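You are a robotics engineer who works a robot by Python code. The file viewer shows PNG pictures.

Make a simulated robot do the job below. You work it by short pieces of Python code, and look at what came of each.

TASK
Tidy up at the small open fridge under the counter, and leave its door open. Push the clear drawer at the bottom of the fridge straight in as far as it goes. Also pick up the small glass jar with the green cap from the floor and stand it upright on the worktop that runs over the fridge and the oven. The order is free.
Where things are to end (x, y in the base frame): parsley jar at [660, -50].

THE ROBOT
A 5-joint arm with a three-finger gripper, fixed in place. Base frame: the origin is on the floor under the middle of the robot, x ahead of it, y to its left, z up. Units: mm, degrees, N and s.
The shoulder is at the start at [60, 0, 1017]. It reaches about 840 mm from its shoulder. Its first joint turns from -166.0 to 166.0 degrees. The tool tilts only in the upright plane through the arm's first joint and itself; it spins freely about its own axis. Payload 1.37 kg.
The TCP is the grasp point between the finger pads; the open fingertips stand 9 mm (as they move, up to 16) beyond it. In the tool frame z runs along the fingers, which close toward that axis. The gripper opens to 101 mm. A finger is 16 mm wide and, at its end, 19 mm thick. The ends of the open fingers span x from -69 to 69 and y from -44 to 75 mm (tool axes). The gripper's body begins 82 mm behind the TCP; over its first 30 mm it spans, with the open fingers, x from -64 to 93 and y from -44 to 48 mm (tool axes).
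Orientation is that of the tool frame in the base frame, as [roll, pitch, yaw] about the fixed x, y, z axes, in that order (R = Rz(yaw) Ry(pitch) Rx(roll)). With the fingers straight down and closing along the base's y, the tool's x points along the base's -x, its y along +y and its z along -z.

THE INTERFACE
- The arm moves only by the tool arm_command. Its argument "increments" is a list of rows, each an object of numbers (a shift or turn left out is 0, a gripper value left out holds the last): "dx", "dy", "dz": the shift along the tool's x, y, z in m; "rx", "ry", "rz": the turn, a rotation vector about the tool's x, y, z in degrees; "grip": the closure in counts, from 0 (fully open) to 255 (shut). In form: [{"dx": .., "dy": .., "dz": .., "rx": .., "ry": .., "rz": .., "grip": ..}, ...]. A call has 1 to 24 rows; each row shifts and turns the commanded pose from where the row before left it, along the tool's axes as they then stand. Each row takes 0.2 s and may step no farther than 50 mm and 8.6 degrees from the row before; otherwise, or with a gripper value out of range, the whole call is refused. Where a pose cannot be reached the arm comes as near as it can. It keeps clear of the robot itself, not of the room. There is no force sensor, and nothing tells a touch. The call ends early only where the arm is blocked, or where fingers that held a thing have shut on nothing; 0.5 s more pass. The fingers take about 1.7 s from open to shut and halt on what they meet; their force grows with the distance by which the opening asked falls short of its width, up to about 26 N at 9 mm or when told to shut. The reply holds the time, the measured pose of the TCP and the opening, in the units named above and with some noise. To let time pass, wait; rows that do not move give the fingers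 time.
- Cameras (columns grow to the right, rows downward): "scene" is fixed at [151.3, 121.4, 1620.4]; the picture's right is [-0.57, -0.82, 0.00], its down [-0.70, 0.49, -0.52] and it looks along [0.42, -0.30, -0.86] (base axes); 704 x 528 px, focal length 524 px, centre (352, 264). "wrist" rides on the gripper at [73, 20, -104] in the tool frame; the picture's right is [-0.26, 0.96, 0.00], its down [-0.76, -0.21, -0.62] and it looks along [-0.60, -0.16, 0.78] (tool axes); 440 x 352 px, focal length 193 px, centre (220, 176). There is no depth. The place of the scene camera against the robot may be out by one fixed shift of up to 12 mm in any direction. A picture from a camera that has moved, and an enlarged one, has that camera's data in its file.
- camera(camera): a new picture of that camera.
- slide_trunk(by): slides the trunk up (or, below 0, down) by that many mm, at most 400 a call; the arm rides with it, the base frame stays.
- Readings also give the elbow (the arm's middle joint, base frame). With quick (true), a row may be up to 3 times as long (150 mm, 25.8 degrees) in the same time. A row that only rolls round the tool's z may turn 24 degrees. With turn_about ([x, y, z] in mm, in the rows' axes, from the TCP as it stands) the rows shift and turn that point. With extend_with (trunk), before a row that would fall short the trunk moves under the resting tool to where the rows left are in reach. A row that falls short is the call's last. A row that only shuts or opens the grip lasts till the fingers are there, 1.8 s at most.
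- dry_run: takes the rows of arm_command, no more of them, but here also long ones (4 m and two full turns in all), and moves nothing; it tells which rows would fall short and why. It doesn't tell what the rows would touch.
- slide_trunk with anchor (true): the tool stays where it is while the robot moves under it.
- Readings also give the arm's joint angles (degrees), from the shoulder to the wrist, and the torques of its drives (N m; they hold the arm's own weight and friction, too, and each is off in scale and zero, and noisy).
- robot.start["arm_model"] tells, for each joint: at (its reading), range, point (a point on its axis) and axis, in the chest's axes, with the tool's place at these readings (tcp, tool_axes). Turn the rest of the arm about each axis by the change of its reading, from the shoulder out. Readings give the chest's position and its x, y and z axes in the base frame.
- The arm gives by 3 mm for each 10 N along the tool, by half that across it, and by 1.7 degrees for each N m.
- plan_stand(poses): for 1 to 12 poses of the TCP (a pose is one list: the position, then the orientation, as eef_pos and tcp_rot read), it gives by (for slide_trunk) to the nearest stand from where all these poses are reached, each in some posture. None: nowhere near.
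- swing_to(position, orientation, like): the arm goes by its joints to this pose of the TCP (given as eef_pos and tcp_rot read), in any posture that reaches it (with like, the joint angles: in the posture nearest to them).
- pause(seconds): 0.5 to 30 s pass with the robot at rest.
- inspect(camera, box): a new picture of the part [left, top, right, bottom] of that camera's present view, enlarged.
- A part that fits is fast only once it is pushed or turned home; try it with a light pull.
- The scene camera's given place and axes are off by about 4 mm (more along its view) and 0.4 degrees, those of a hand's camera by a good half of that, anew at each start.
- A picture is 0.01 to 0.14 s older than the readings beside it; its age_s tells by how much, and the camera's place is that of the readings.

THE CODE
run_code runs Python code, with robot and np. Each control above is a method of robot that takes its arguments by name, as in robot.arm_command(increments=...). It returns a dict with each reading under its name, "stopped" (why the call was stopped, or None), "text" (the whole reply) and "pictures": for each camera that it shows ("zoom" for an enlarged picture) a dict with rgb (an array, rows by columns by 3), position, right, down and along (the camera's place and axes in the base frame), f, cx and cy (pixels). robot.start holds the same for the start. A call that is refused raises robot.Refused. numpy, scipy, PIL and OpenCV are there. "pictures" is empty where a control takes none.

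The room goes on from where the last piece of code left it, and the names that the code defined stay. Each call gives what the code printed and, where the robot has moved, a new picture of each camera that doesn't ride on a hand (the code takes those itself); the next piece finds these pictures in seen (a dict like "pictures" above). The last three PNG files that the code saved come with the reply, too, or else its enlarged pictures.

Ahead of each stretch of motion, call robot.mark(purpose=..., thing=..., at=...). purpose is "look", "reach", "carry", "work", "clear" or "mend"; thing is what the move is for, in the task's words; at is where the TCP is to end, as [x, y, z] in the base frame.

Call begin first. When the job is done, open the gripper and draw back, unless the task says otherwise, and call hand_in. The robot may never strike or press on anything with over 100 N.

Request:
begin()

```text
The code runs in /workdir/runs/start0.
time_s: 0.0
eef_pos: [403.2, -218.4, 1198.9]
tcp_rot: [180.0, 0.1, 180.0]
gripper_width: 98.6
joint angles: [32.6, 24.7, 0.0, 44.7, 0.0, 110.5, -32.5]
joint torques: [-0.02, -9.95, -0.36, -6.53, -0.05, -0.06, 0.02]
elbow: [208.0, -90.2, 1309.1]
trunk travel left (down, up): [-416.0, 174.0]
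chest position: [-0.2, 0.6, 1016.7]
chest axes: [[1.0, -0.0002, 0.0002], [0.0002, 1.0, -0.0001], [-0.0002, 0.0001, 1.0]]
at 0 s; pictures: scene
```

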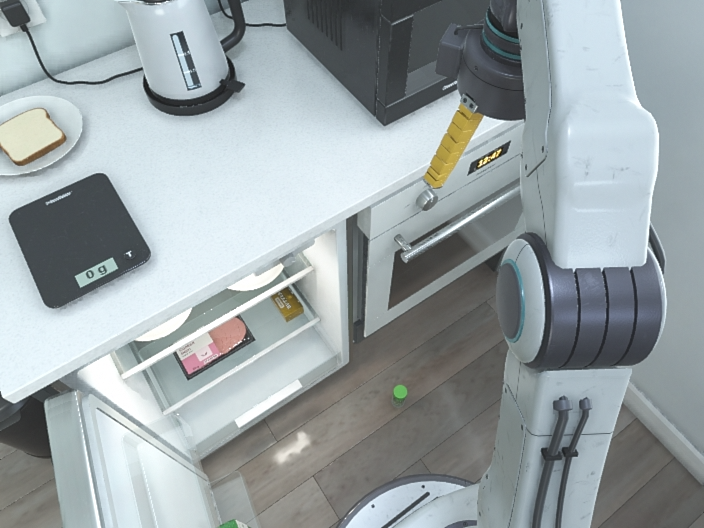

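```python
import json
s=robot.start
for k,v in s.items():
    if k!='pictures': print(k, v)
for k,v in s['pictures'].items():
    print(k,{a:b for a,b in v.items() if a!='rgb'})
from PIL import Image
r=robot.inspect(camera='scene',box=[140,270,440,495])
Image.fromarray(r['pictures']['zoom']['rgb']).save('z1.png')
print({a:b for a,b in r['pictures']['zoom'].items() if a!='rgb'})
r=robot.inspect(camera='scene',box=[360,365,440,425])
Image.fromarray(r['pictures']['zoom']['rgb']).save('z2.png')
r=robot.camera(camera='wrist')
Image.fromarray(r['pictures']['wrist']['rgb']).save('w.png')
print({a:b for a,b in r['pictures']['wrist'].items() if a!='rgb'})
```

```text
stopped None
text time_s: 0.0
eef_pos: [403.2, -218.4, 1198.9]
tcp_rot: [180.0, 0.1, 180.0]
gripper_width: 98.6
joint angles: [32.6, 24.7, 0.0, 44.7, 0.0, 110.5, -32.5]
joint torques: [-0.02, -9.95, -0.36, -6.53, -0.05, -0.06, 0.02]
elbow: [208.0, -90.2, 1309.1]
trunk travel left (down, up): [-416.0, 174.0]
chest position: [-0.2, 0.6, 1016.7]
chest axes: [[1.0, -0.0002, 0.0002], [0.0002, 1.0, -0.0001], [-0.0002, 0.0001, 1.0]]
time_s 0.0
eef_pos [403.2, -218.4, 1198.9]
tcp_rot [180.0, 0.1, 180.0]
gripper_width 98.6
joint angles [32.6, 24.7, 0.0, 44.7, 0.0, 110.5, -32.5]
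joint torques [-0.02, -9.95, -0.36, -6.53, -0.05, -0.06, 0.02]
elbow [208.0, -90.2, 1309.1]
trunk travel left (down, up) [-416.0, 174.0]
chest position [-0.2, 0.6, 1016.7]
chest axes [[1.0, -0.0002, 0.0002], [0.0002, 1.0, -0.0001], [-0.0002, 0.0001, 1.0]]
arm_model {'at': [32.56, 24.71, 0.0, 44.75, 0.0, 110.54, -32.55], 'range': [[-164.0, 164.0], [-84.0, 118.0], [0.0, 0.0], [2.0, 147.0], [0.0, 0.0], [-115.0, 115.0], [-172.0, 172.0]], 'point': [[60.2, -0.1, -156.3], [60.2, -0.1, 0.1], [96.0, -22.9, 92.1], [206.1, -93.3, 292.2], [262.3, -129.1, 354.5], [403.6, -219.4, 417.3], [403.5, -219.3, 347.3]], 'axis': [[-0.0002, 0.0001, -1.0], [0.5382, 0.8428, 0.0], [0.0, 0.0, 0.0], [0.5382, 0.8428, 0.0], [0.0, 0.0, 0.0], [0.5382, 0.8428, 0.0], [-0.0003, 0.0002, -1.0]], 'slides': [False, False, False, False, False, False, False], 'tcp': [403.5, -219.3, 182.4], 'tool_axes': [[-1.0, 0.0002, 0.0003], [0.0002, 1.0, 0.0002], [-0.0003, 0.0002, -1.0]]}
scene {'position': array([ 151.3,  121.4, 1620.4]), 'right': array([-0.5708, -0.8211,  0.    ]), 'down': array([-0.7027,  0.4885, -0.5173]), 'along': array([ 0.4248, -0.2953, -0.8558]), 'f': 524.4, 'cx': 352.0, 'cy': 264.0, 'age_s': 0.098}
wrist {'position': array([ 331. , -198.2, 1304.1]), 'right': array([2.654e-01, 9.642e-01, 5.000e-04]), 'down': array([ 0.7556, -0.2084,  0.6211]), 'along': array([ 0.5989, -0.1644, -0.7838]), 'f': 192.9, 'cx': 220.0, 'cy': 176.0, 'age_s': 0.03}
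{'position': array([ 151.3,  121.4, 1620.4]), 'right': array([-0.5708, -0.8211,  0.    ]), 'down': array([-0.7027,  0.4885, -0.5173]), 'along': array([ 0.4248, -0.2953, -0.8558]), 'f': 1230.7, 'cx': 497.5, 'cy': -14.1, 'age_s': 0.098}
{'position': array([ 331. , -198.2, 1304.1]), 'right': array([2.654e-01, 9.642e-01, 5.000e-04]), 'down': array([ 0.7556, -0.2084,  0.6211]), 'along': array([ 0.5989, -0.1644, -0.7838]), 'f': 192.9, 'cx': 220.0, 'cy': 176.0, 'age_s': 0.03}
at 0 s; pictures: z1.png, z2.png, w.png
```

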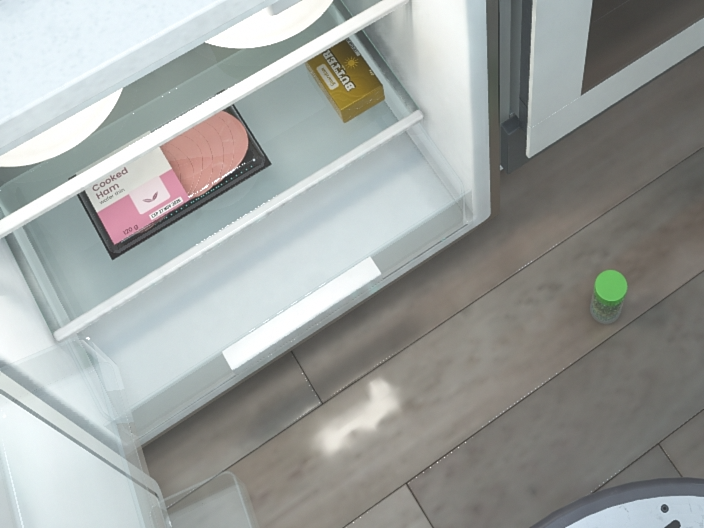

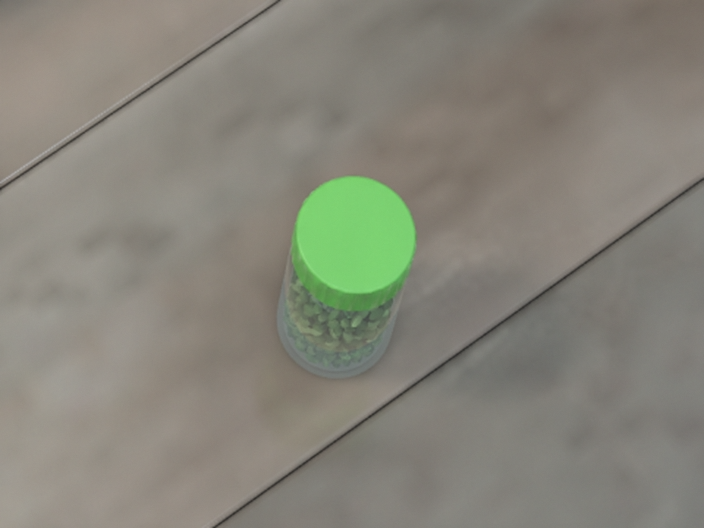

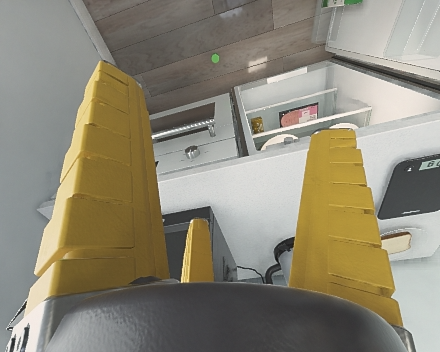

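```python
def save(r,name,key=None,scale=1):
    p=r['pictures']; key=key or list(p)[0]
    im=Image.fromarray(p[key]['rgb'])
    if scale!=1: im=im.resize((int(im.width*scale),int(im.height*scale)),Image.LANCZOS)
    im.save(name); return p[key]
def ray(c,u,v):
    d=c['along']+c['right']*(u-c['cx'])/c['f']+c['down']*(v-c['cy'])/c['f']
    return np.array(c['position'],float),d/np.linalg.norm(d)
def onz(c,u,v,z):
    o,d=ray(c,u,v); return o+d*(z-o[2])/d[2]
def onx(c,u,v,x):
    o,d=ray(c,u,v); return o+d*(x-o[0])/d[0]
def proj(c,p):
    q=np.array(p,float)-c['position']; z=q@c['along']
    return np.array([c['cx']+c['f']*(q@c['right'])/z,c['cy']+c['f']*(q@c['down'])/z])
def tri(*obs):
    A=np.zeros((3,3));b=np.zeros(3);R=[]
    for c,u,v in obs:
        o,d=ray(c,u,v);M=np.eye(3)-np.outer(d,d);A+=M;b+=M@o;R.append((o,M))
    p=np.linalg.solve(A,b); return p.round(1),[round(float(np.linalg.norm(M@(p-o))),1) for o,M in R]
S0=s['pictures']['scene']
W0=r['pictures']['wrist']
Wa=save(robot.inspect(camera='wrist',box=[200,20,360,148]),'a.png')
Wb=save(robot.inspect(camera='wrist',box=[280,0,440,128]),'b.png')
Wc=save(robot.inspect(camera='wrist',box=[280,110,440,238]),'c.png')
print(Wa['rgb'].shape)
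print(tri((S0,400.2,391.7),(W0,215,58)))
```

```text
(352, 440, 3)
(array([ 460.7, -262.1,  121.5]), [2.4, 2.4])
at 0 s; pictures: a.png, b.png, c.png
```

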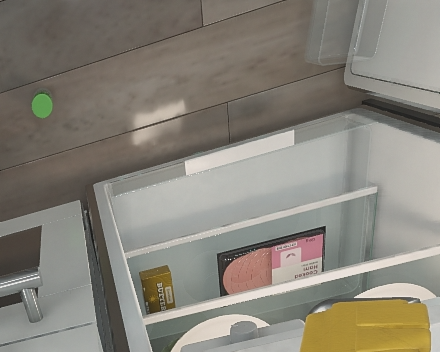

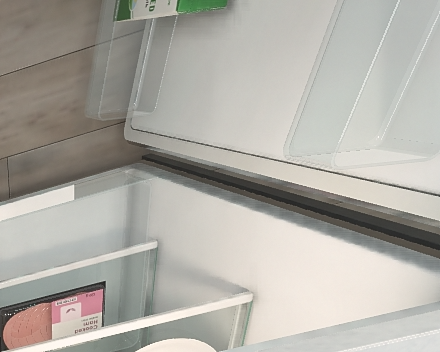

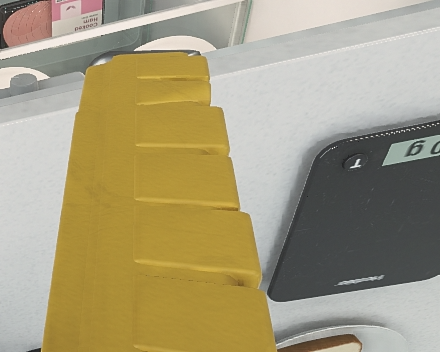

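```python
Sa=save(robot.inspect(camera='scene',box=[150,370,310,490]),'a.png')
Sb=save(robot.inspect(camera='scene',box=[240,300,400,420]),'b.png')
Wd=save(robot.inspect(camera='wrist',box=[225,45,345,141]),'c.png',scale=2)
```

```text
at 0 s; pictures: a.png, b.png, c.png
```

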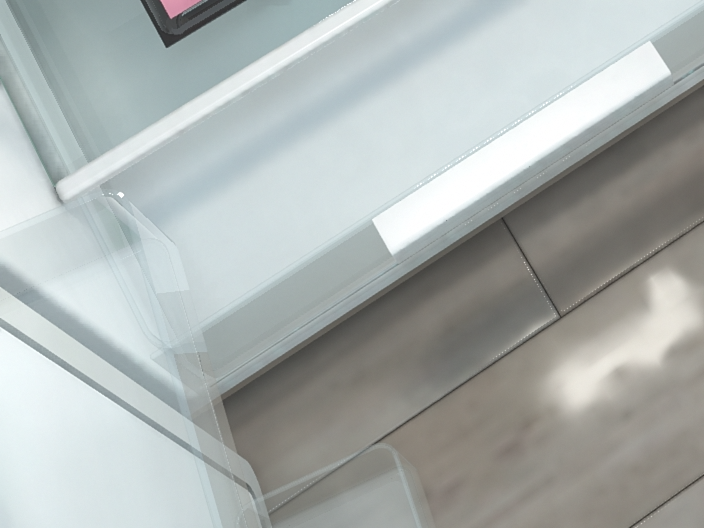

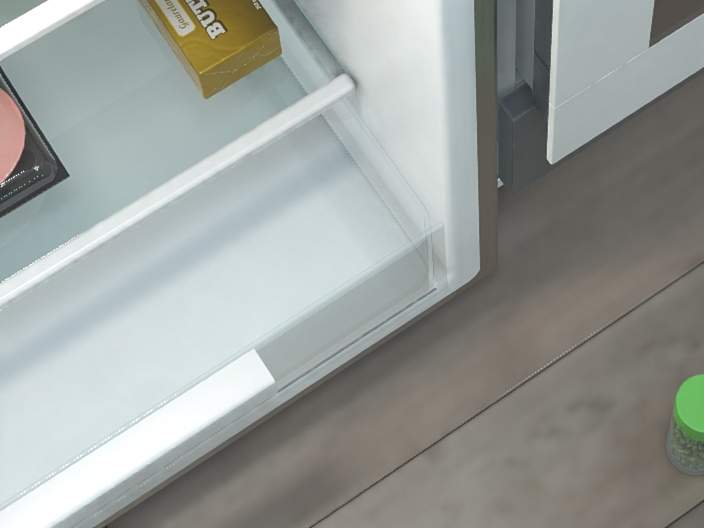

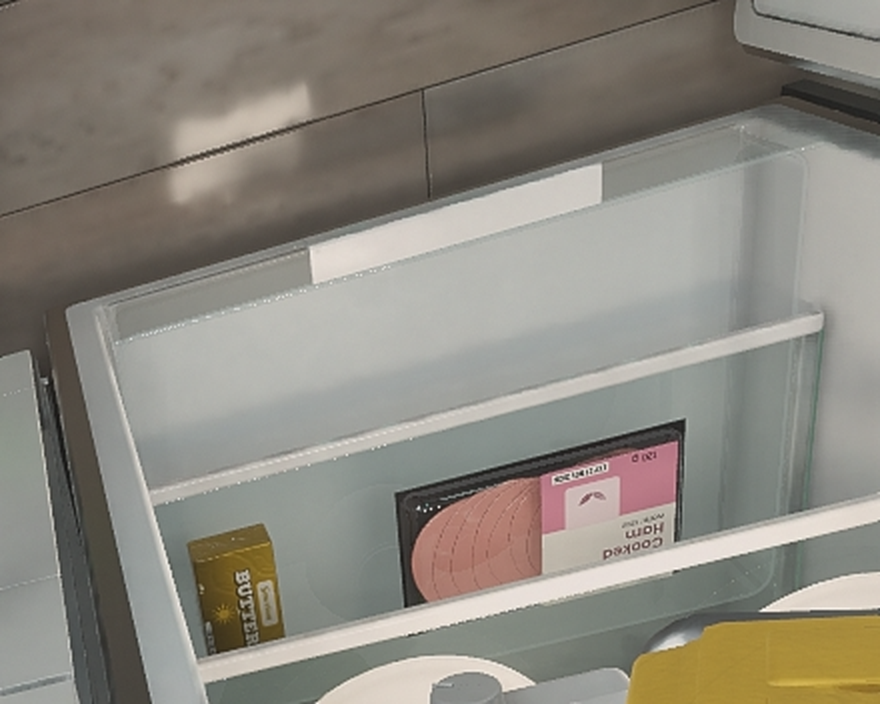

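```python
for n,a,b in [('hLi',(Sa,372,220),(602,203)),('hLo',(Sa,391,255),(601,164)),('hRi',(Sa,651,41),(313,284)),('hRo',(Sa,671,73),(309,247)),('shelfL',(Sa,58,190),(822,320)),('ham',(Sa,166,47),(686,419)),('hamR',(Sb,70,176),(395,492)),('floor',(Sa,560,317),(423,90)),('drawerR',(Sb,443,223),(113,344)),('fridge bottom R',(Sb,478,275),(66,308))]:
    print(n,tri(a,(Wd,b[0]/2,b[1]/2)))
print(onz(Sa,560,317,0),onz(Wd,423/2,45,0))
Sc=save(robot.inspect(camera='scene',box=[0,160,200,310]),'a.png')
We=save(robot.inspect(camera='wrist',box=[360,150,440,230]),'b.png',scale=2)
Sd=save(robot.inspect(camera='scene',box=[0,330,264,528]),'c.png')
```

```text
hLi (array([629.1, 168.9, 229.2]), [4.2, 4.2])
hLo (array([605.9, 169.7, 224.7]), [4.2, 4.2])
hRi (array([628.8, -26.3, 226.8]), [4.3, 4.3])
hRo (array([604.9, -25.8, 224.6]), [4.2, 4.2])
shelfL (array([743.2, 312.5, 247.3]), [2.4, 2.4])
ham (array([785.8, 221.3, 251.7]), [3.6, 3.6])
hamR (array([784. ,  12.7, 251.7]), [3.6, 3.6])
floor (array([567.6, 103.2,  30.7]), [3.9, 3.9])
drawerR (array([ 632. , -170.1,  223.1]), [4.1, 4.1])
fridge bottom R (array([ 634. , -197.5,   83.2]), [4.5, 4.5])
[571.65553728 101.83534941   0.        ] [577.19470856 111.7760493    0.        ]
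at 0 s; pictures: a.png, b.png, c.png
```

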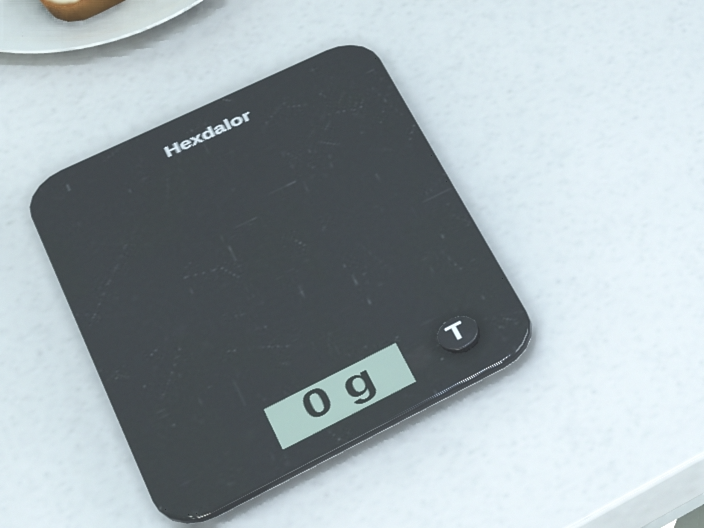

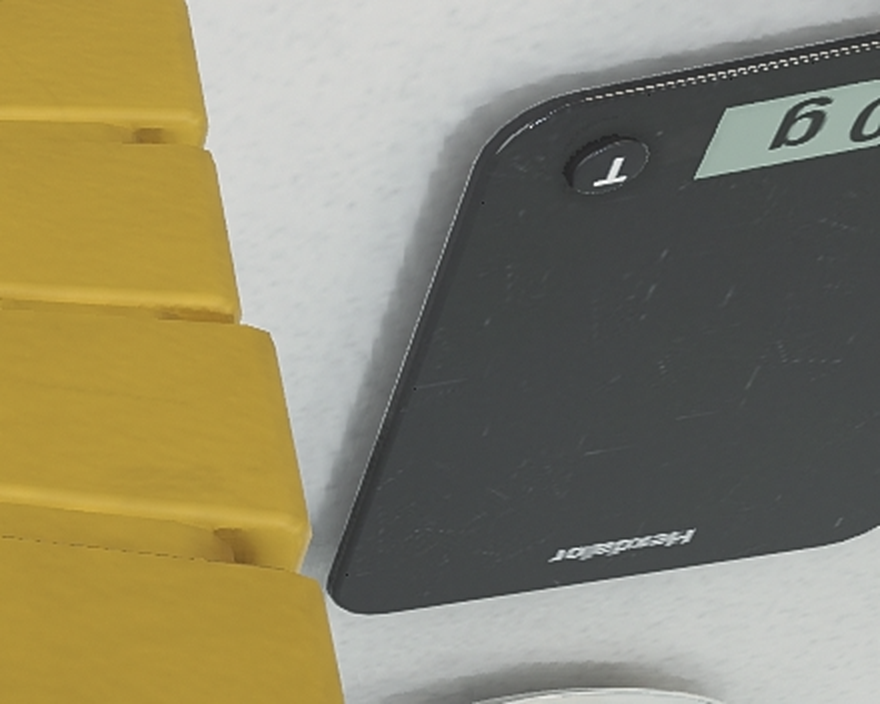

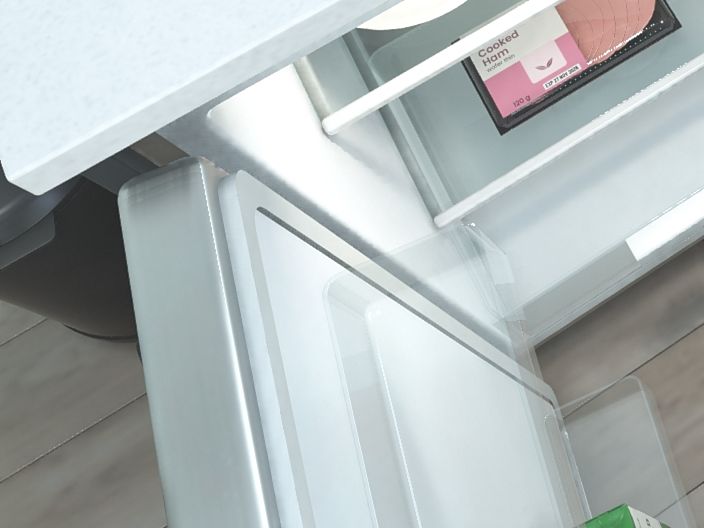

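```python
for n,a,b in [('T',(Sc,455,329),(612,176)),('d1',(Sc,397,343),(694,179)),('d2',(Sc,416,380),(726,108)),('H',(Sc,167,154),(692,535)),('r',(Sc,249,116),(553,556))]:
    print(n,tri(a,(We,b[0]/2,b[1]/2)))
Se=save(robot.inspect(camera='scene',box=[260,140,460,290]),'a.png')
Wf=save(robot.inspect(camera='wrist',box=[150,110,310,238]),'b.png',scale=2)
Sf=save(robot.inspect(camera='scene',box=[300,378,500,528]),'c.png')
```

```text
T (array([702.2, 155.7, 942.7]), [3.8, 3.8])
d1 (array([711.6, 179.4, 940.4]), [3.7, 3.7])
d2 (array([688.9, 179.9, 939.9]), [3.3, 3.3])
H (array([870.2, 227.7, 941.2]), [3.6, 3.6])
r (array([870.7, 188.8, 940.7]), [3.4, 3.4])
at 0 s; pictures: a.png, b.png, c.png
```

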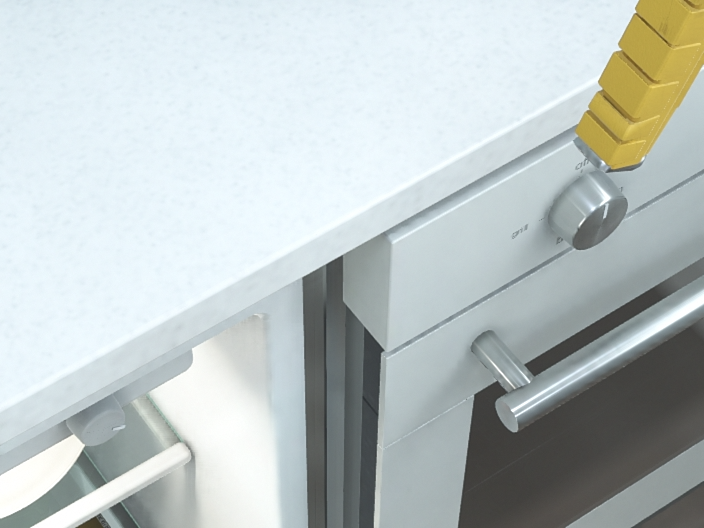

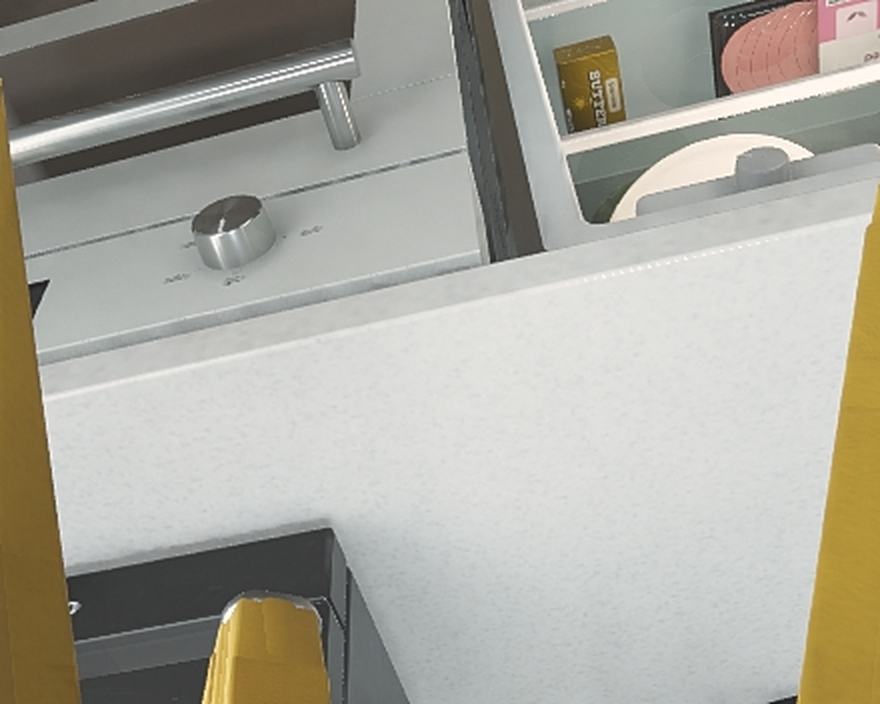

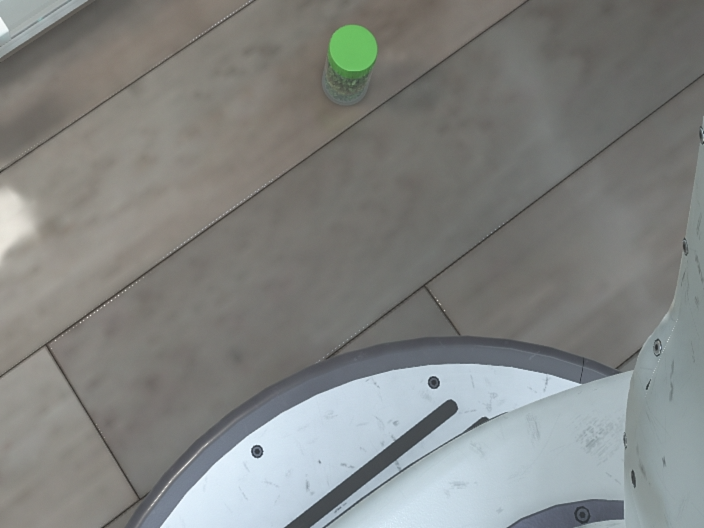

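```python
for n,a,b in [('knob',(Se,603,219),(226,216)),('oven corner',(Se,388,238),(479,251)),('oven gap',(Se,384,352),(466,150)),('bar end',(Se,506,413),(357,58)),('post',(Se,484,342),(346,143)),('micro',(S0,385.5,125),(331,529)),('dial',(Se,103,428),(762,157))]:
    print(n,tri(a,(Wf,b[0]/2,b[1]/2)))
for z in (900,910,920,930):
    print(z,'edge',onz(Se,0,425,z).round(),onz(Se,590,80,z).round(),onz(Wf,45/2,400/2,z).round(),onz(Wf,870/2,218/2,z).round())
print('jar base',onz(Sf,346,82,0).round(1))
for z in (80,90,100,110,120): print(z,onz(Sf,353,47,z).round(1),onz(Wa,42,105,z).round(1))
for z in (820,850): print('door',onz(Sd,200,160,z).round(),onz(Sd,255,527,z).round(),onz(Sd,120,190,z).round())
print(proj(S0,[660,-50,915]))
m=s['arm_model']
P=np.array(m['point']);print([np.linalg.norm(P[i]-P[j]) for i,j in [(1,3),(3,5)]], np.linalg.norm(P[5]-m['tcp']))
print(robot.plan_stand(poses=[[462,-268,75,180,0,180]]))
```

```text
knob (array([ 567.7, -346.2,  842.9]), [3.8, 3.8])
oven corner (array([ 596.8, -226.1,  883.4]), [2.5, 2.5])
oven gap (array([ 596.7, -226.4,  781.3]), [3.0, 3.0])
bar end (array([ 546.1, -274.6,  741.2]), [3.8, 3.8])
post (array([ 593.3, -295. ,  739.7]), [4.7, 4.7])
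micro (array([ 684.6, -321.4,  956.4]), [2.1, 2.1])
dial (array([639.3, -73.6, 787.8]), [3.2, 3.2])
900 edge [599.  -9. 900.] [ 607. -363.  900.] [ 617. -453.  900.] [618. -56. 900.]
910 edge [592.  -7. 910.] [ 601. -356.  910.] [ 610. -447.  910.] [611. -60. 910.]
920 edge [586.  -5. 920.] [ 594. -349.  920.] [ 603. -440.  920.] [604. -63. 920.]
930 edge [580.  -4. 930.] [ 588. -343.  930.] [ 596. -434.  930.] [597. -67. 930.]
jar base [ 462.6 -270.8    0. ]
80 [ 467.7 -274.6   80. ] [ 468.8 -262.1   80. ]
90 [ 465.6 -272.    90. ] [ 467.7 -261.6   90. ]
100 [ 463.6 -269.4  100. ] [ 466.5 -261.1  100. ]
110 [ 461.5 -266.9  110. ] [ 465.4 -260.6  110. ]
120 [ 459.5 -264.3  120. ] [ 464.3 -260.   120. ]
door [607. 330. 820.] [403. 374. 820.] [616. 374. 820.]
door [590. 322. 850.] [393. 364. 850.] [598. 365. 850.]
[261.85014462 218.03684909]
[np.float64(339.5518517104567), np.float64(265.6265611718828)] 234.9000425713031
{'stopped': None, 'text': 'by: -400.0', 'by': -400.0, 'pictures': {}}
at 0 s; pictures: scene
```

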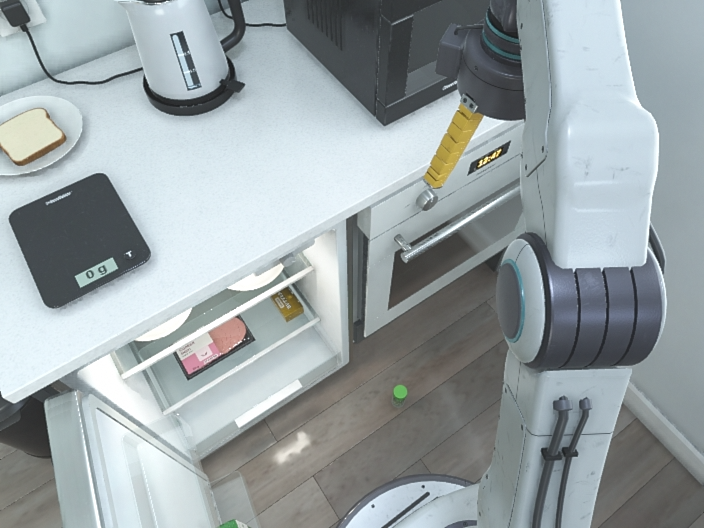

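```python
from scipy.spatial.transform import Rotation as Ro
RD=np.diag([-1.,1,-1])
def Rof(p,tilt,spin):
    phi=np.degrees(np.arctan2(p[1],p[0]-60))
    return Ro.from_euler('z',phi,degrees=True).as_matrix()@Ro.from_euler('y',-tilt,degrees=True).as_matrix()@RD@Ro.from_euler('z',spin,degrees=True).as_matrix()
def pose(r): return np.array(r['eef_pos'],float),Ro.from_euler('xyz',r['tcp_rot'],degrees=True).as_matrix()
def mkrows(p0,R0,pts):
    rows=[];p=np.array(p0,float);R=R0
    for q in pts:
        pn=np.array(q[:3],float);Rn=Rof(pn,q[3],q[4])
        d=R.T@(pn-p)/1000; rv=Ro.from_matrix(R.T@Rn).as_rotvec(degrees=True)
        row=dict(dx=d[0],dy=d[1],dz=d[2],rx=rv[0],ry=rv[1],rz=rv[2]); row={k:float(v) for k,v in row.items()}
        if len(q)>5 and q[5] is not None: row['grip']=int(round(q[5]))
        rows.append(row);p=pn;R=Rn
    return rows
def stat(rows): return [(round(1000*np.linalg.norm([r['dx'],r['dy'],r['dz']])),round(float(np.linalg.norm([r['rx'],r['ry'],r['rz']])),1)) for r in rows]
def ik(p,tilt,H):
    r=np.hypot(p[0]-60,p[1]);t=np.radians(tilt)
    wr=r-234.9*np.sin(t);wz=p[2]+234.9*np.cos(t)-H;D=np.hypot(wr,wz)
    if D>605.1: return None,D
    a=np.degrees(np.arctan2(wr,wz))-np.degrees(np.arccos((339.55**2+D*D-265.63**2)/(2*339.55*D)))
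    b=np.degrees(np.arccos((D*D-339.55**2-265.63**2)/(2*339.55*265.63)))
    j2=a-5.94;j4=b+13.5;j6=180-tilt-j2-j4
    return np.round([j2,j4,j6],1),round(D)
robot.mark(purpose='reach',thing='clear drawer',at=[570,72,190])
r=robot.slide_trunk(by=-400);print(r['text'])
W1=save(robot.camera(camera='wrist'),'a.png',scale=2)
```

```text
time_s: 5.4
eef_pos: [403.3, -218.7, 800.3]
tcp_rot: [180.0, 0.1, 180.0]
gripper_width: 98.6
joint angles: [32.6, 24.8, 0.0, 44.6, 0.0, 110.6, -32.5]
joint torques: [-0.05, -10.26, -0.11, -6.26, -0.01, 0.02, 0.02]
elbow: [207.0, -91.0, 908.4]
trunk travel left (down, up): [-16.0, 574.0]
chest position: [0.5, -0.1, 616.5]
chest axes: [[1.0, 0.0, 0.0002], [0.0, 1.0, -0.0001], [-0.0002, 0.0001, 1.0]]
at 5 s; pictures: scene, a.png
```

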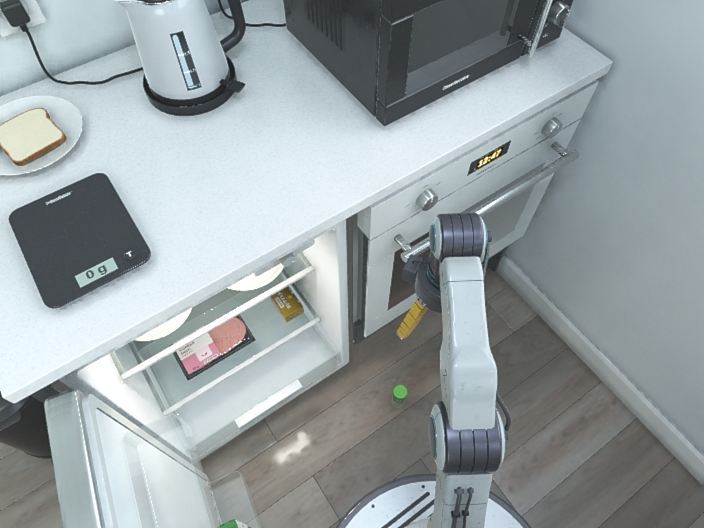

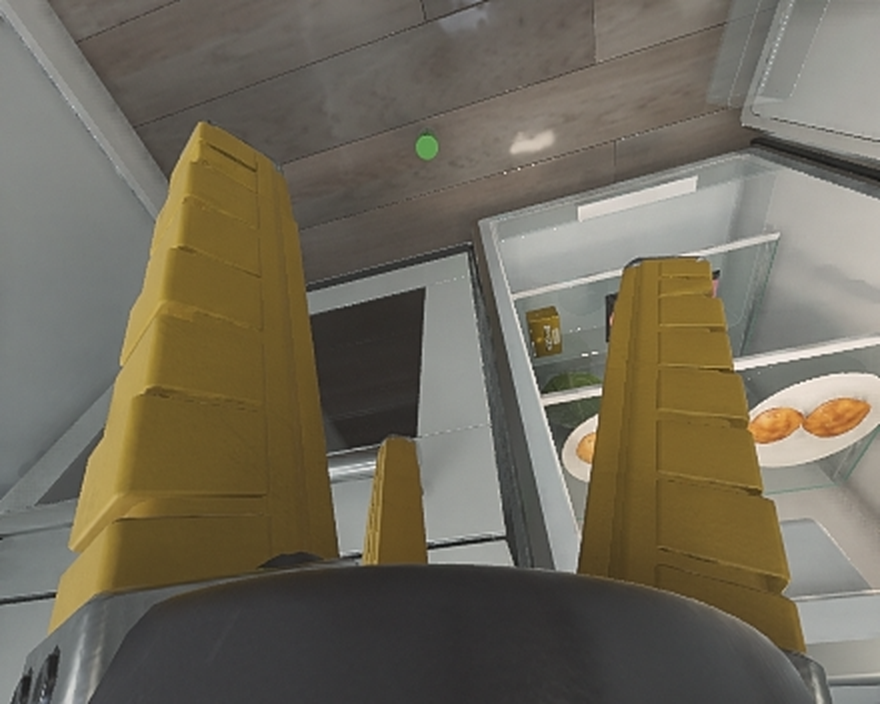

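```python
W1a=save(robot.inspect(camera='wrist',box=[280,65,400,161]),'a.png',scale=2)
W1b=save(robot.inspect(camera='wrist',box=[178,45,253,105]),'b.png',scale=2)
W1c=save(robot.inspect(camera='wrist',box=[230,90,380,210]),'c.png',scale=2)
```

```text
at 5 s; pictures: a.png, b.png, c.png
```

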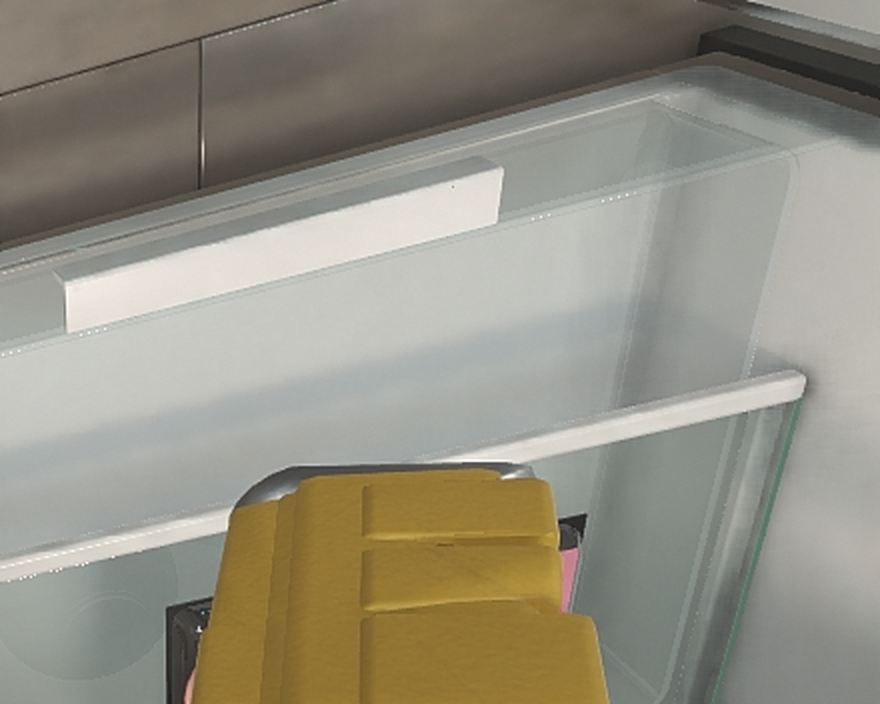

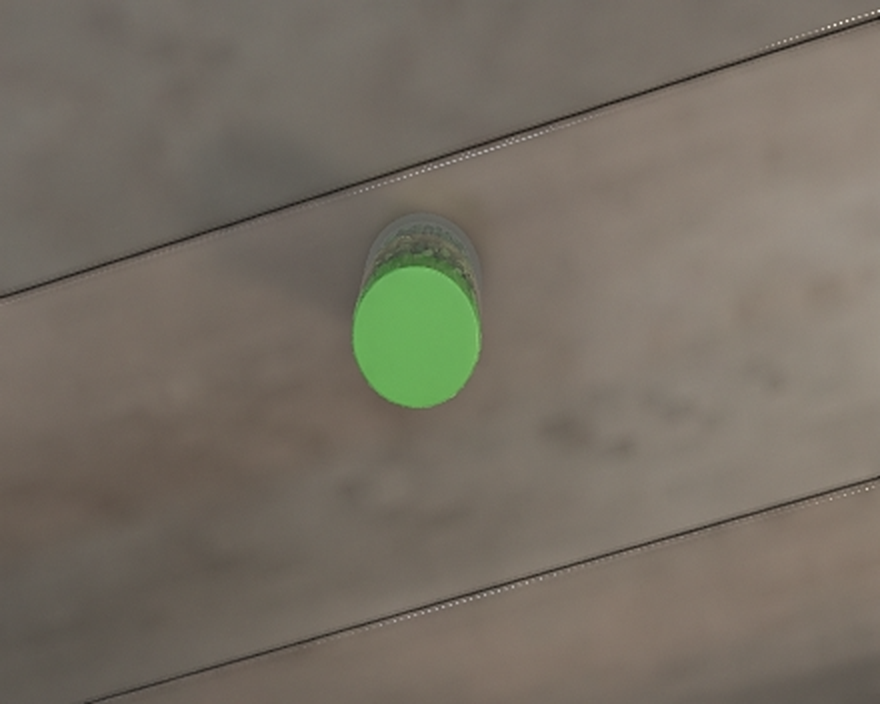

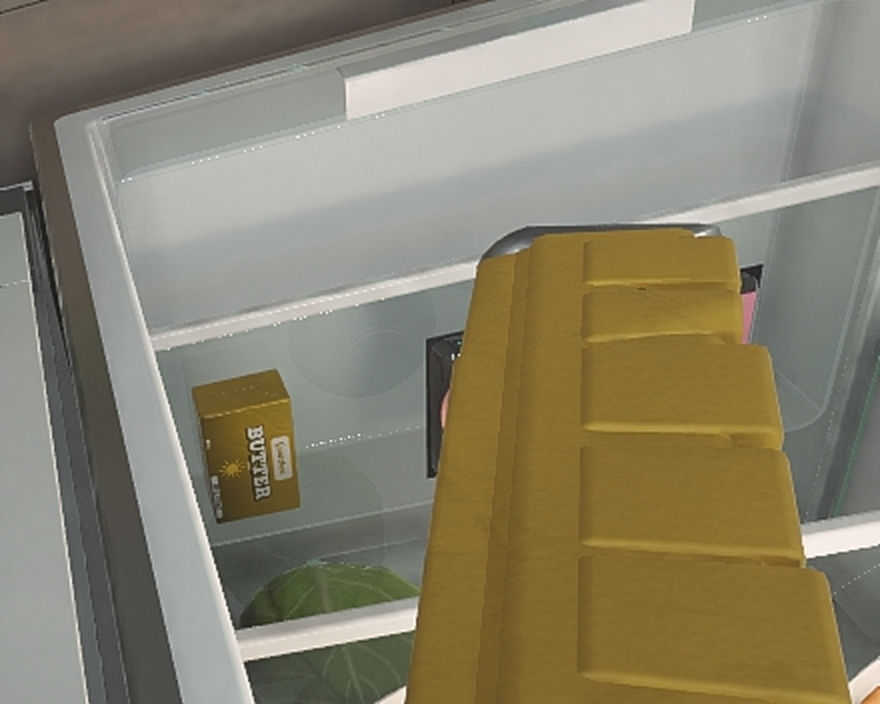

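```python
h=lambda c,u,v:(c,u/2,v/2)
OB={'hLi':[(Sa,372,220),h(Wd,602,203),h(W1a,498,222)],
'hLo':[h(Wd,602,167),h(W1a,503,168)],
'hRi':[(Sa,651,41),h(Wd,313,284),h(W1a,68,333)],
'hRo':[h(Wd,310,250),h(W1a,66,283)],
'shelfL':[(Sa,58,190),h(Wd,822,320),h(W1a,805,383)],
'ham':[(Sa,166,47),h(Wd,686,419),h(W1a,587,513)],
'hamR':[(Sb,70,176),h(Wd,395,492),h(W1a,166,607)],
'floor':[(Sa,560,317),h(Wd,423,90),h(W1a,201,40)],
'jar':[(Sf,353,47),(Wa,42,105),h(W1b,417,337)]}
for k,v in OB.items(): print(k,tri(*v),tri(*v[-2:]))
print(onx(*h(W1a,503,168),610),onx(*h(W1a,481,156),610))
print(onz(*h(W1a,201,40),0))
for z in (90,100): print(onz(*h(W1b,417,337),z),np.linalg.norm(onz(*h(W1b,353,337),z)-onz(*h(W1b,481,337),z)))
print(onz(*h(W1b,423,279),0))
from scipy.interpolate import CubicSpline, PchipInterpolator
def path(keys,n,ease=True):
    K=np.array(keys,float)
    d=np.r_[0,np.cumsum(np.linalg.norm(np.diff(K[:,:3],axis=0),axis=1))]
    f=PchipInterpolator(d,K)
    if ease:
        w=np.minimum(1,np.minimum(np.arange(1,n+1),np.arange(n,0,-1))/3.)
    else: w=np.ones(n)
    return f(np.cumsum(w)/w.sum()*d[-1])
p0,R0=pose(r)
keys=[[*p0,0,-32.5],[440,-70,520,26,-31],[500,50,290,52,-30],[545,73,225,60,-30]]
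pts=path(keys,18)
for q in pts: print(q.round(),ik(q,q[3],617))
rows=mkrows(p0,R0,pts);print(stat(rows))
print(robot.dry_run(increments=rows)['text'])
for t in (45,60,70,80):
  print(t,[ik([x,73,175],t,617) for x in (560,620,740)])
```

```text
hLi (array([630.5, 169.4, 224.8]), [4.1, 4.4, 0.7]) (array([639.7, 178.9, 204.9]), [0.7, 0.7])
hLo (array([618.2, 181.8, 197.1]), [1.4, 1.4]) (array([618.2, 181.8, 197.1]), [1.4, 1.4])
hRi (array([628.4, -26.3, 228.8]), [4.5, 4.0, 0.5]) (array([637.5, -22. , 210.1]), [0.6, 0.6])
hRo (array([617.4, -19.1, 198.4]), [1.1, 1.1]) (array([617.4, -19.1, 198.4]), [1.1, 1.1])
shelfL (array([745.1, 314.4, 240.2]), [1.8, 3.5, 1.9]) (array([753.8, 325.2, 224. ]), [1.3, 1.3])
ham (array([789. , 222.9, 243. ]), [3.2, 4.5, 1.4]) (array([802. , 234.3, 222.5]), [0.7, 0.7])
hamR (array([785.9,  12.9, 246.6]), [3.3, 4.1, 0.8]) (array([798.4,  18.4, 227.3]), [0.3, 0.3])
floor (array([568.2, 103.1,  30.2]), [4.4, 3.4, 1.1]) (array([574.9, 109.5,  10.6]), [0.3, 0.3])
jar (array([ 460.8, -259.5,  133.9]), [4.4, 1.9, 2.6]) (array([ 463. , -258.8,  133.5]), [0.6, 0.6])
[610.         173.15568658 214.68150745] [610.         173.70138471 193.81930266]
[5.77531182e+02 1.13307053e+02 1.13686838e-13]
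[ 470.60138066 -261.65068897   90.        ] 41.45003383117441
[ 468.9048695  -260.87659374  100.        ] 40.9419431982843
[ 468.71584373 -261.32674524    0.        ]
[ 404. -212.  788.    1.  -32.] (array([ 21.4,  53.1, 104.5]), 570)
[ 406. -199.  763.    3.  -32.] (array([16.5, 66.5, 94. ]), 543)
[ 410. -179.  727.    6.  -32.] (array([11.6, 81.8, 80.3]), 503)
[ 414. -160.  690.   10.  -32.] (array([ 8.5, 94.3, 67.6]), 463)
[ 419. -140.  653.   13.  -32.] (array([  6.8, 105.1,  55.1]), 425)
[ 424. -121.  617.   16.  -31.] (array([  6.6, 114.6,  42.4]), 389)
[ 430. -102.  580.   20.  -31.] (array([  7.9, 123. ,  29.2]), 355)
[436. -82. 544.  24. -31.] (array([ 10.9, 130.2,  15.3]), 324)
[442. -63. 507.  27. -31.] (array([ 15.8, 136.3,   0.6]), 297)
[449. -43. 471.  31. -31.] (array([ 22.8, 141.1, -15.1]), 275)
[457. -23. 434.  35. -31.] (array([ 31.7, 144.1, -31. ]), 262)
[465.  -3. 397.  39. -30.] (array([ 42. , 144.7, -46.1]), 259)
[475.  17. 361.  44. -30.] (array([ 52.5, 142.8, -59. ]), 267)
[486.  34. 326.  48. -30.] (array([ 62.5, 138.6, -68.8]), 287)
[500.  50. 291.  52. -30.] (array([ 71.5, 132.2, -75.6]), 315)
[519.  62. 257.  56. -30.] (array([ 79.3, 123.5, -78.7]), 353)
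[536.  70. 236.  59. -30.] (array([ 84.1, 116.3, -79. ]), 382)
[545.  73. 225.  60. -30.] (array([ 86.4, 112.5, -78.9]), 397)
[(14, 1.2), (28, 2.6), (42, 4.1), (42, 4.2), (42, 4.4), (42, 4.5), (42, 4.5), (42, 4.6), (42, 4.7), (42, 4.8), (43, 5.0), (43, 5.0), (42, 4.9), (41, 4.7), (40, 4.5), (41, 4.3), (29, 2.8), (14, 1.4)]
every row is in reach
45 [(array([ 85.8, 101.8, -52.6]), 437), (array([ 86.9,  87.7, -39.6]), 485), (array([99.6, 42.1, -6.7]), 587)]
60 [(array([ 94.4, 100.1, -74.5]), 443), (array([ 94.3,  87.4, -61.7]), 486), (array([103.4,  47. , -30.5]), 580)]
70 [(array([101. ,  95.2, -86.3]), 460), (array([100.6,  83. , -73.6]), 499), (array([109.8,  41.4, -41.2]), 588)]
80 [(array([108.1,  87.4, -95.4]), 486), (array([107.8,  74.9, -82.7]), 522), (array([123.8,  17.5, -41.4]), 605)]
at 5 s; pictures: scene
```

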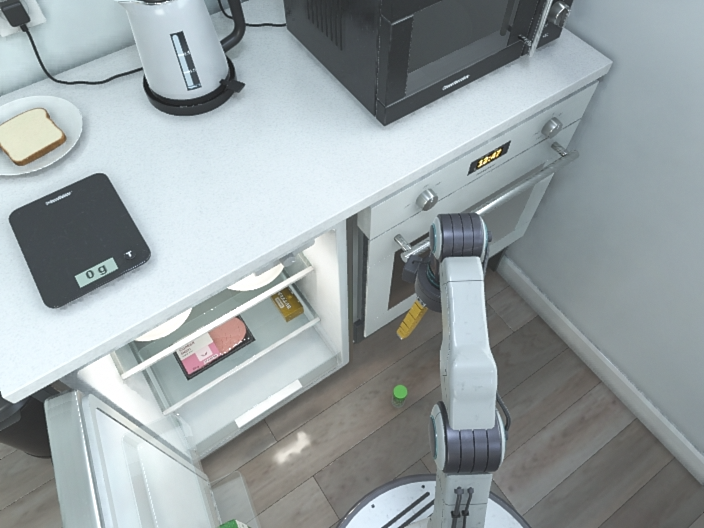

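```python
keys=[[*p0,0,-32.5],[478,-80,540,14,-31],[520,48,290,44,-30],[550,72,205,57,-30]]
pts=path(keys,19)
pts=[list(q)+[min(255,255*(i+1)/12)] for i,q in enumerate(pts)]
print([ik(q,q[3],617)[0][1] for q in pts])
rows=mkrows(p0,R0,pts);print(stat(rows))
t=robot.dry_run(increments=rows)['text'];print(t)
if t.startswith('every row'):
    robot.mark(purpose='reach',thing='clear drawer',at=[550,72,205])
    r=robot.arm_command(increments=rows);print(r['text'])
    W2=save(robot.camera(camera='wrist'),'a.png',scale=2)
```

```text
[np.float64(50.1), np.float64(59.5), np.float64(70.9), np.float64(80.5), np.float64(88.8), np.float64(96.3), np.float64(103.0), np.float64(109.0), np.float64(114.3), np.float64(119.4), np.float64(124.1), np.float64(127.9), np.float64(130.4), np.float64(130.9), np.float64(129.3), np.float64(125.1), np.float64(118.2), np.float64(112.1), np.float64(108.7)]
[(13, 1.0), (27, 2.0), (40, 3.1), (40, 3.2), (40, 3.3), (40, 3.4), (40, 3.5), (40, 3.5), (40, 3.6), (40, 4.1), (41, 4.5), (41, 4.9), (40, 5.2), (40, 5.3), (40, 5.3), (39, 5.2), (40, 5.6), (27, 3.9), (14, 2.0)]
every row is in reach
time_s: 9.6
eef_pos: [546.1, 71.0, 202.6]
tcp_rot: [-142.4, 46.5, -125.1]
gripper_width: 0.0
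joint angles: [-8.3, 88.1, 0.0, 108.9, 0.0, -73.9, -30.0]
joint torques: [-0.33, -12.59, -0.28, -1.2, -0.04, -1.06, 0.04]
elbow: [396.5, 47.7, 592.1]
joints allow a turn about the tool's z of: [200.0, -140.0]
trunk travel left (down, up): [-16.0, 574.0]
chest position: [0.7, 0.3, 616.5]
chest axes: [[1.0, 0.0, -0.0003], [0.0, 1.0, -0.0009], [0.0003, 0.0009, 1.0]]
at 10 s; pictures: scene, a.png
```

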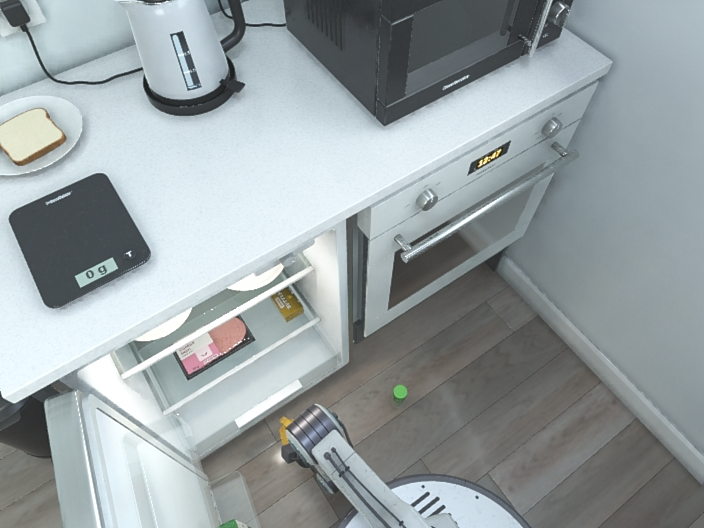

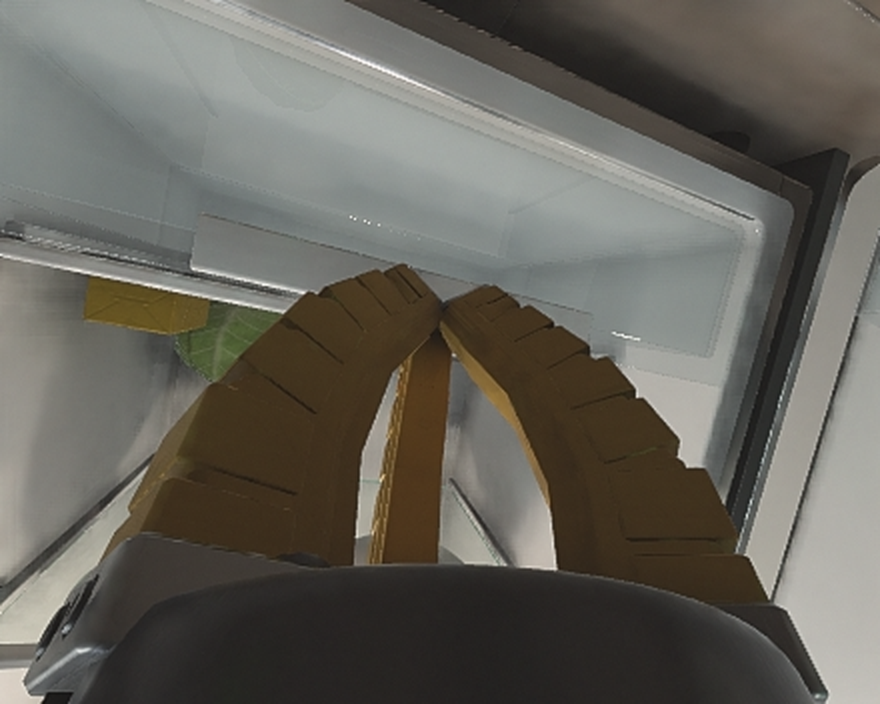

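```python
W2a=save(robot.inspect(camera='wrist',box=[60,75,180,171]),'a.png',scale=2)
W2b=save(robot.inspect(camera='wrist',box=[265,85,415,205]),'b.png',scale=2)
S2=save(robot.inspect(camera='scene',box=[220,365,360,470]),'c.png')
print({a:b for a,b in W2.items() if a!='rgb'})
```

```text
{'position': array([426.8,  35.4, 199.6]), 'right': array([-0.2759,  0.9374, -0.2121]), 'down': array([-0.1333,  0.1813,  0.9744]), 'along': array([0.9519, 0.2972, 0.0749]), 'f': 192.9, 'cx': 220.0, 'cy': 176.0, 'age_s': 0.047}
at 10 s; pictures: a.png, b.png, c.png
```

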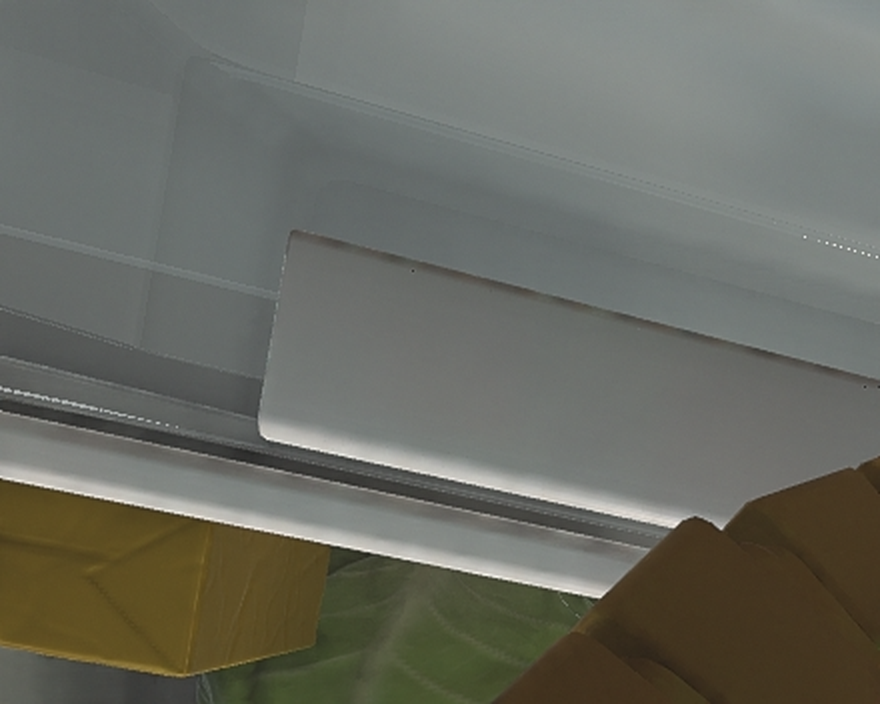

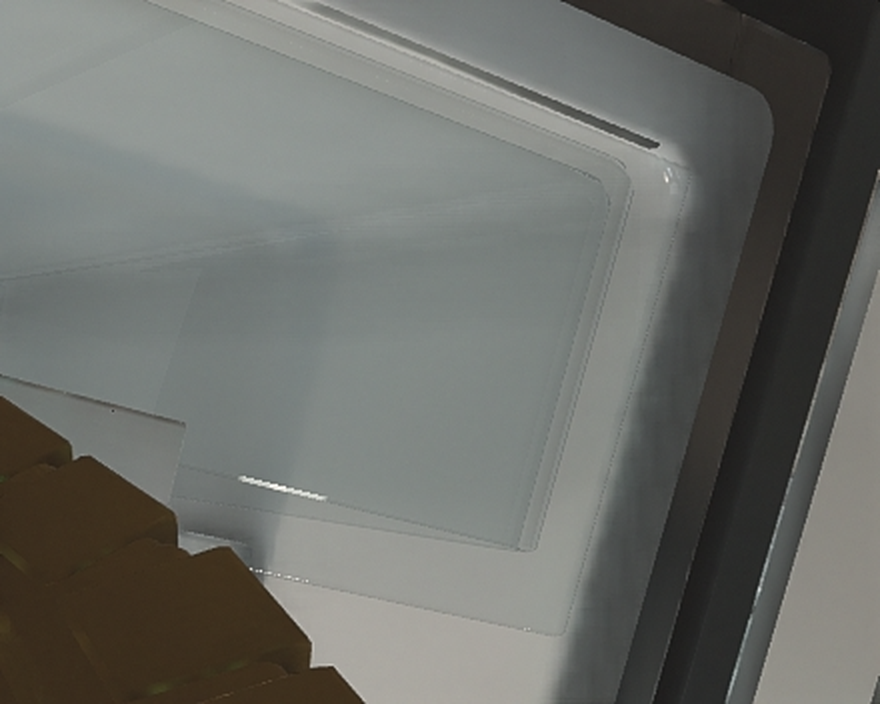

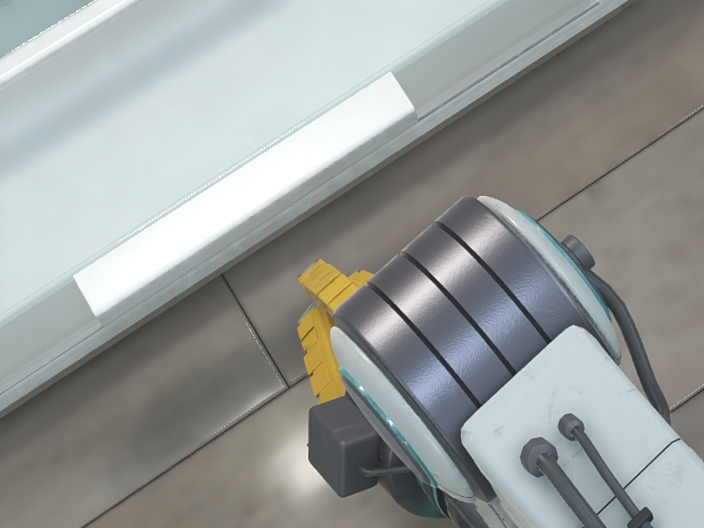

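```python
print('R top',tri(h(W1a,66,283),h(W2a,258,440)))
print('R bot',tri(h(W1a,53,270),h(W2a,290,230)))
print('L bot',tri(h(W1a,481,156),h(W2b,186,422)))
print('panel top L',tri(h(W1a,822,147),h(W2b,565,636)))
print('shelf',onx(*h(W2a,0,412),750),onx(*h(W2a,0,477),750))
print('butter',tri(h(W1c,291,397),h(W2a,187,677)))
print('shelf edge',onz(*h(W1a,805,380),228),onz(*h(W1a,0,566),228))
print('panel',onz(*h(W1a,68,333),207),onz(*h(W1a,498,222),207))
print('drawer back',onz(*h(W1c,340,441),200),onz(*h(W1c,800,432),200))
print('scene', onz(Sa,372,220,207),onz(Sa,651,41,207))
print('tip',proj(W2,pose(r)[0])*2,proj(W2,pose(r)[0]+pose(r)[1][:,2]*10)*2,proj(S2,pose(r)[0]))
print(onz(S2,300,278,212),onz(S2,320,260,212))
for i in range(4):
    q=robot.camera(camera='wrist');print(q.get('eef_pos'),q.get('joint torques'),q.get('time_s'))
```

```text
R top (array([615.3, -20. , 200.8]), [1.2, 1.2])
R bot (array([616.4, -20.2, 176.8]), [1.6, 1.6])
L bot (array([617.4, 182. , 176.2]), [1.0, 1.0])
panel top L (array([642.3, 323. , 201.6]), [2.7, 2.7])
shelf [ 750.         -103.96021811  206.1322218 ] [ 750.         -102.43494085  218.1683143 ]
butter (array([799. , -81.3, 257.9]), [1.3, 1.3])
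shelf edge [748.66915979 322.49369903 228.        ] [748.28735585 -67.3099545  228.        ]
panel [638.52431413 -20.65267979 207.        ] [638.17052539 178.24756773 207.        ]
drawer back [891.59542998 -36.58373201 200.        ] [974.93976608 299.773196   200.        ]
scene [632.30423469 168.86823901 207.        ] [631.06746253 -29.137575   207.        ]
tip [439.44245655 331.75803635] [439.43647546 314.85615293] [316.26321771 307.02781506]
[561.46310992  70.57822019 212.        ] [563.55619616  57.01938499 212.        ]
None None None
None None None
None None None
None None None
at 10 s; pictures: none, as the robot has not moved
```

```python
import cv2
def enh(c,name,scale=2,clip=4):
    im=cv2.resize(c['rgb'],None,fx=scale,fy=scale,interpolation=cv2.INTER_CUBIC)
    lab=cv2.cvtColor(im,cv2.COLOR_RGB2LAB);lab[...,0]=cv2.createCLAHE(clip,(4,4)).apply(lab[...,0])
    Image.fromarray(cv2.cvtColor(lab,cv2.COLOR_LAB2RGB)).save(name)
W2c=robot.inspect(camera='wrist',box=[200,60,320,156])['pictures']['zoom'];enh(W2c,'a.png')
W2d=robot.inspect(camera='wrist',box=[30,25,170,137])['pictures']['zoom'];enh(W2d,'b.png')
enh(W1c,'c.png')
```

```text
at 10 s; pictures: a.png, b.png, c.png
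```

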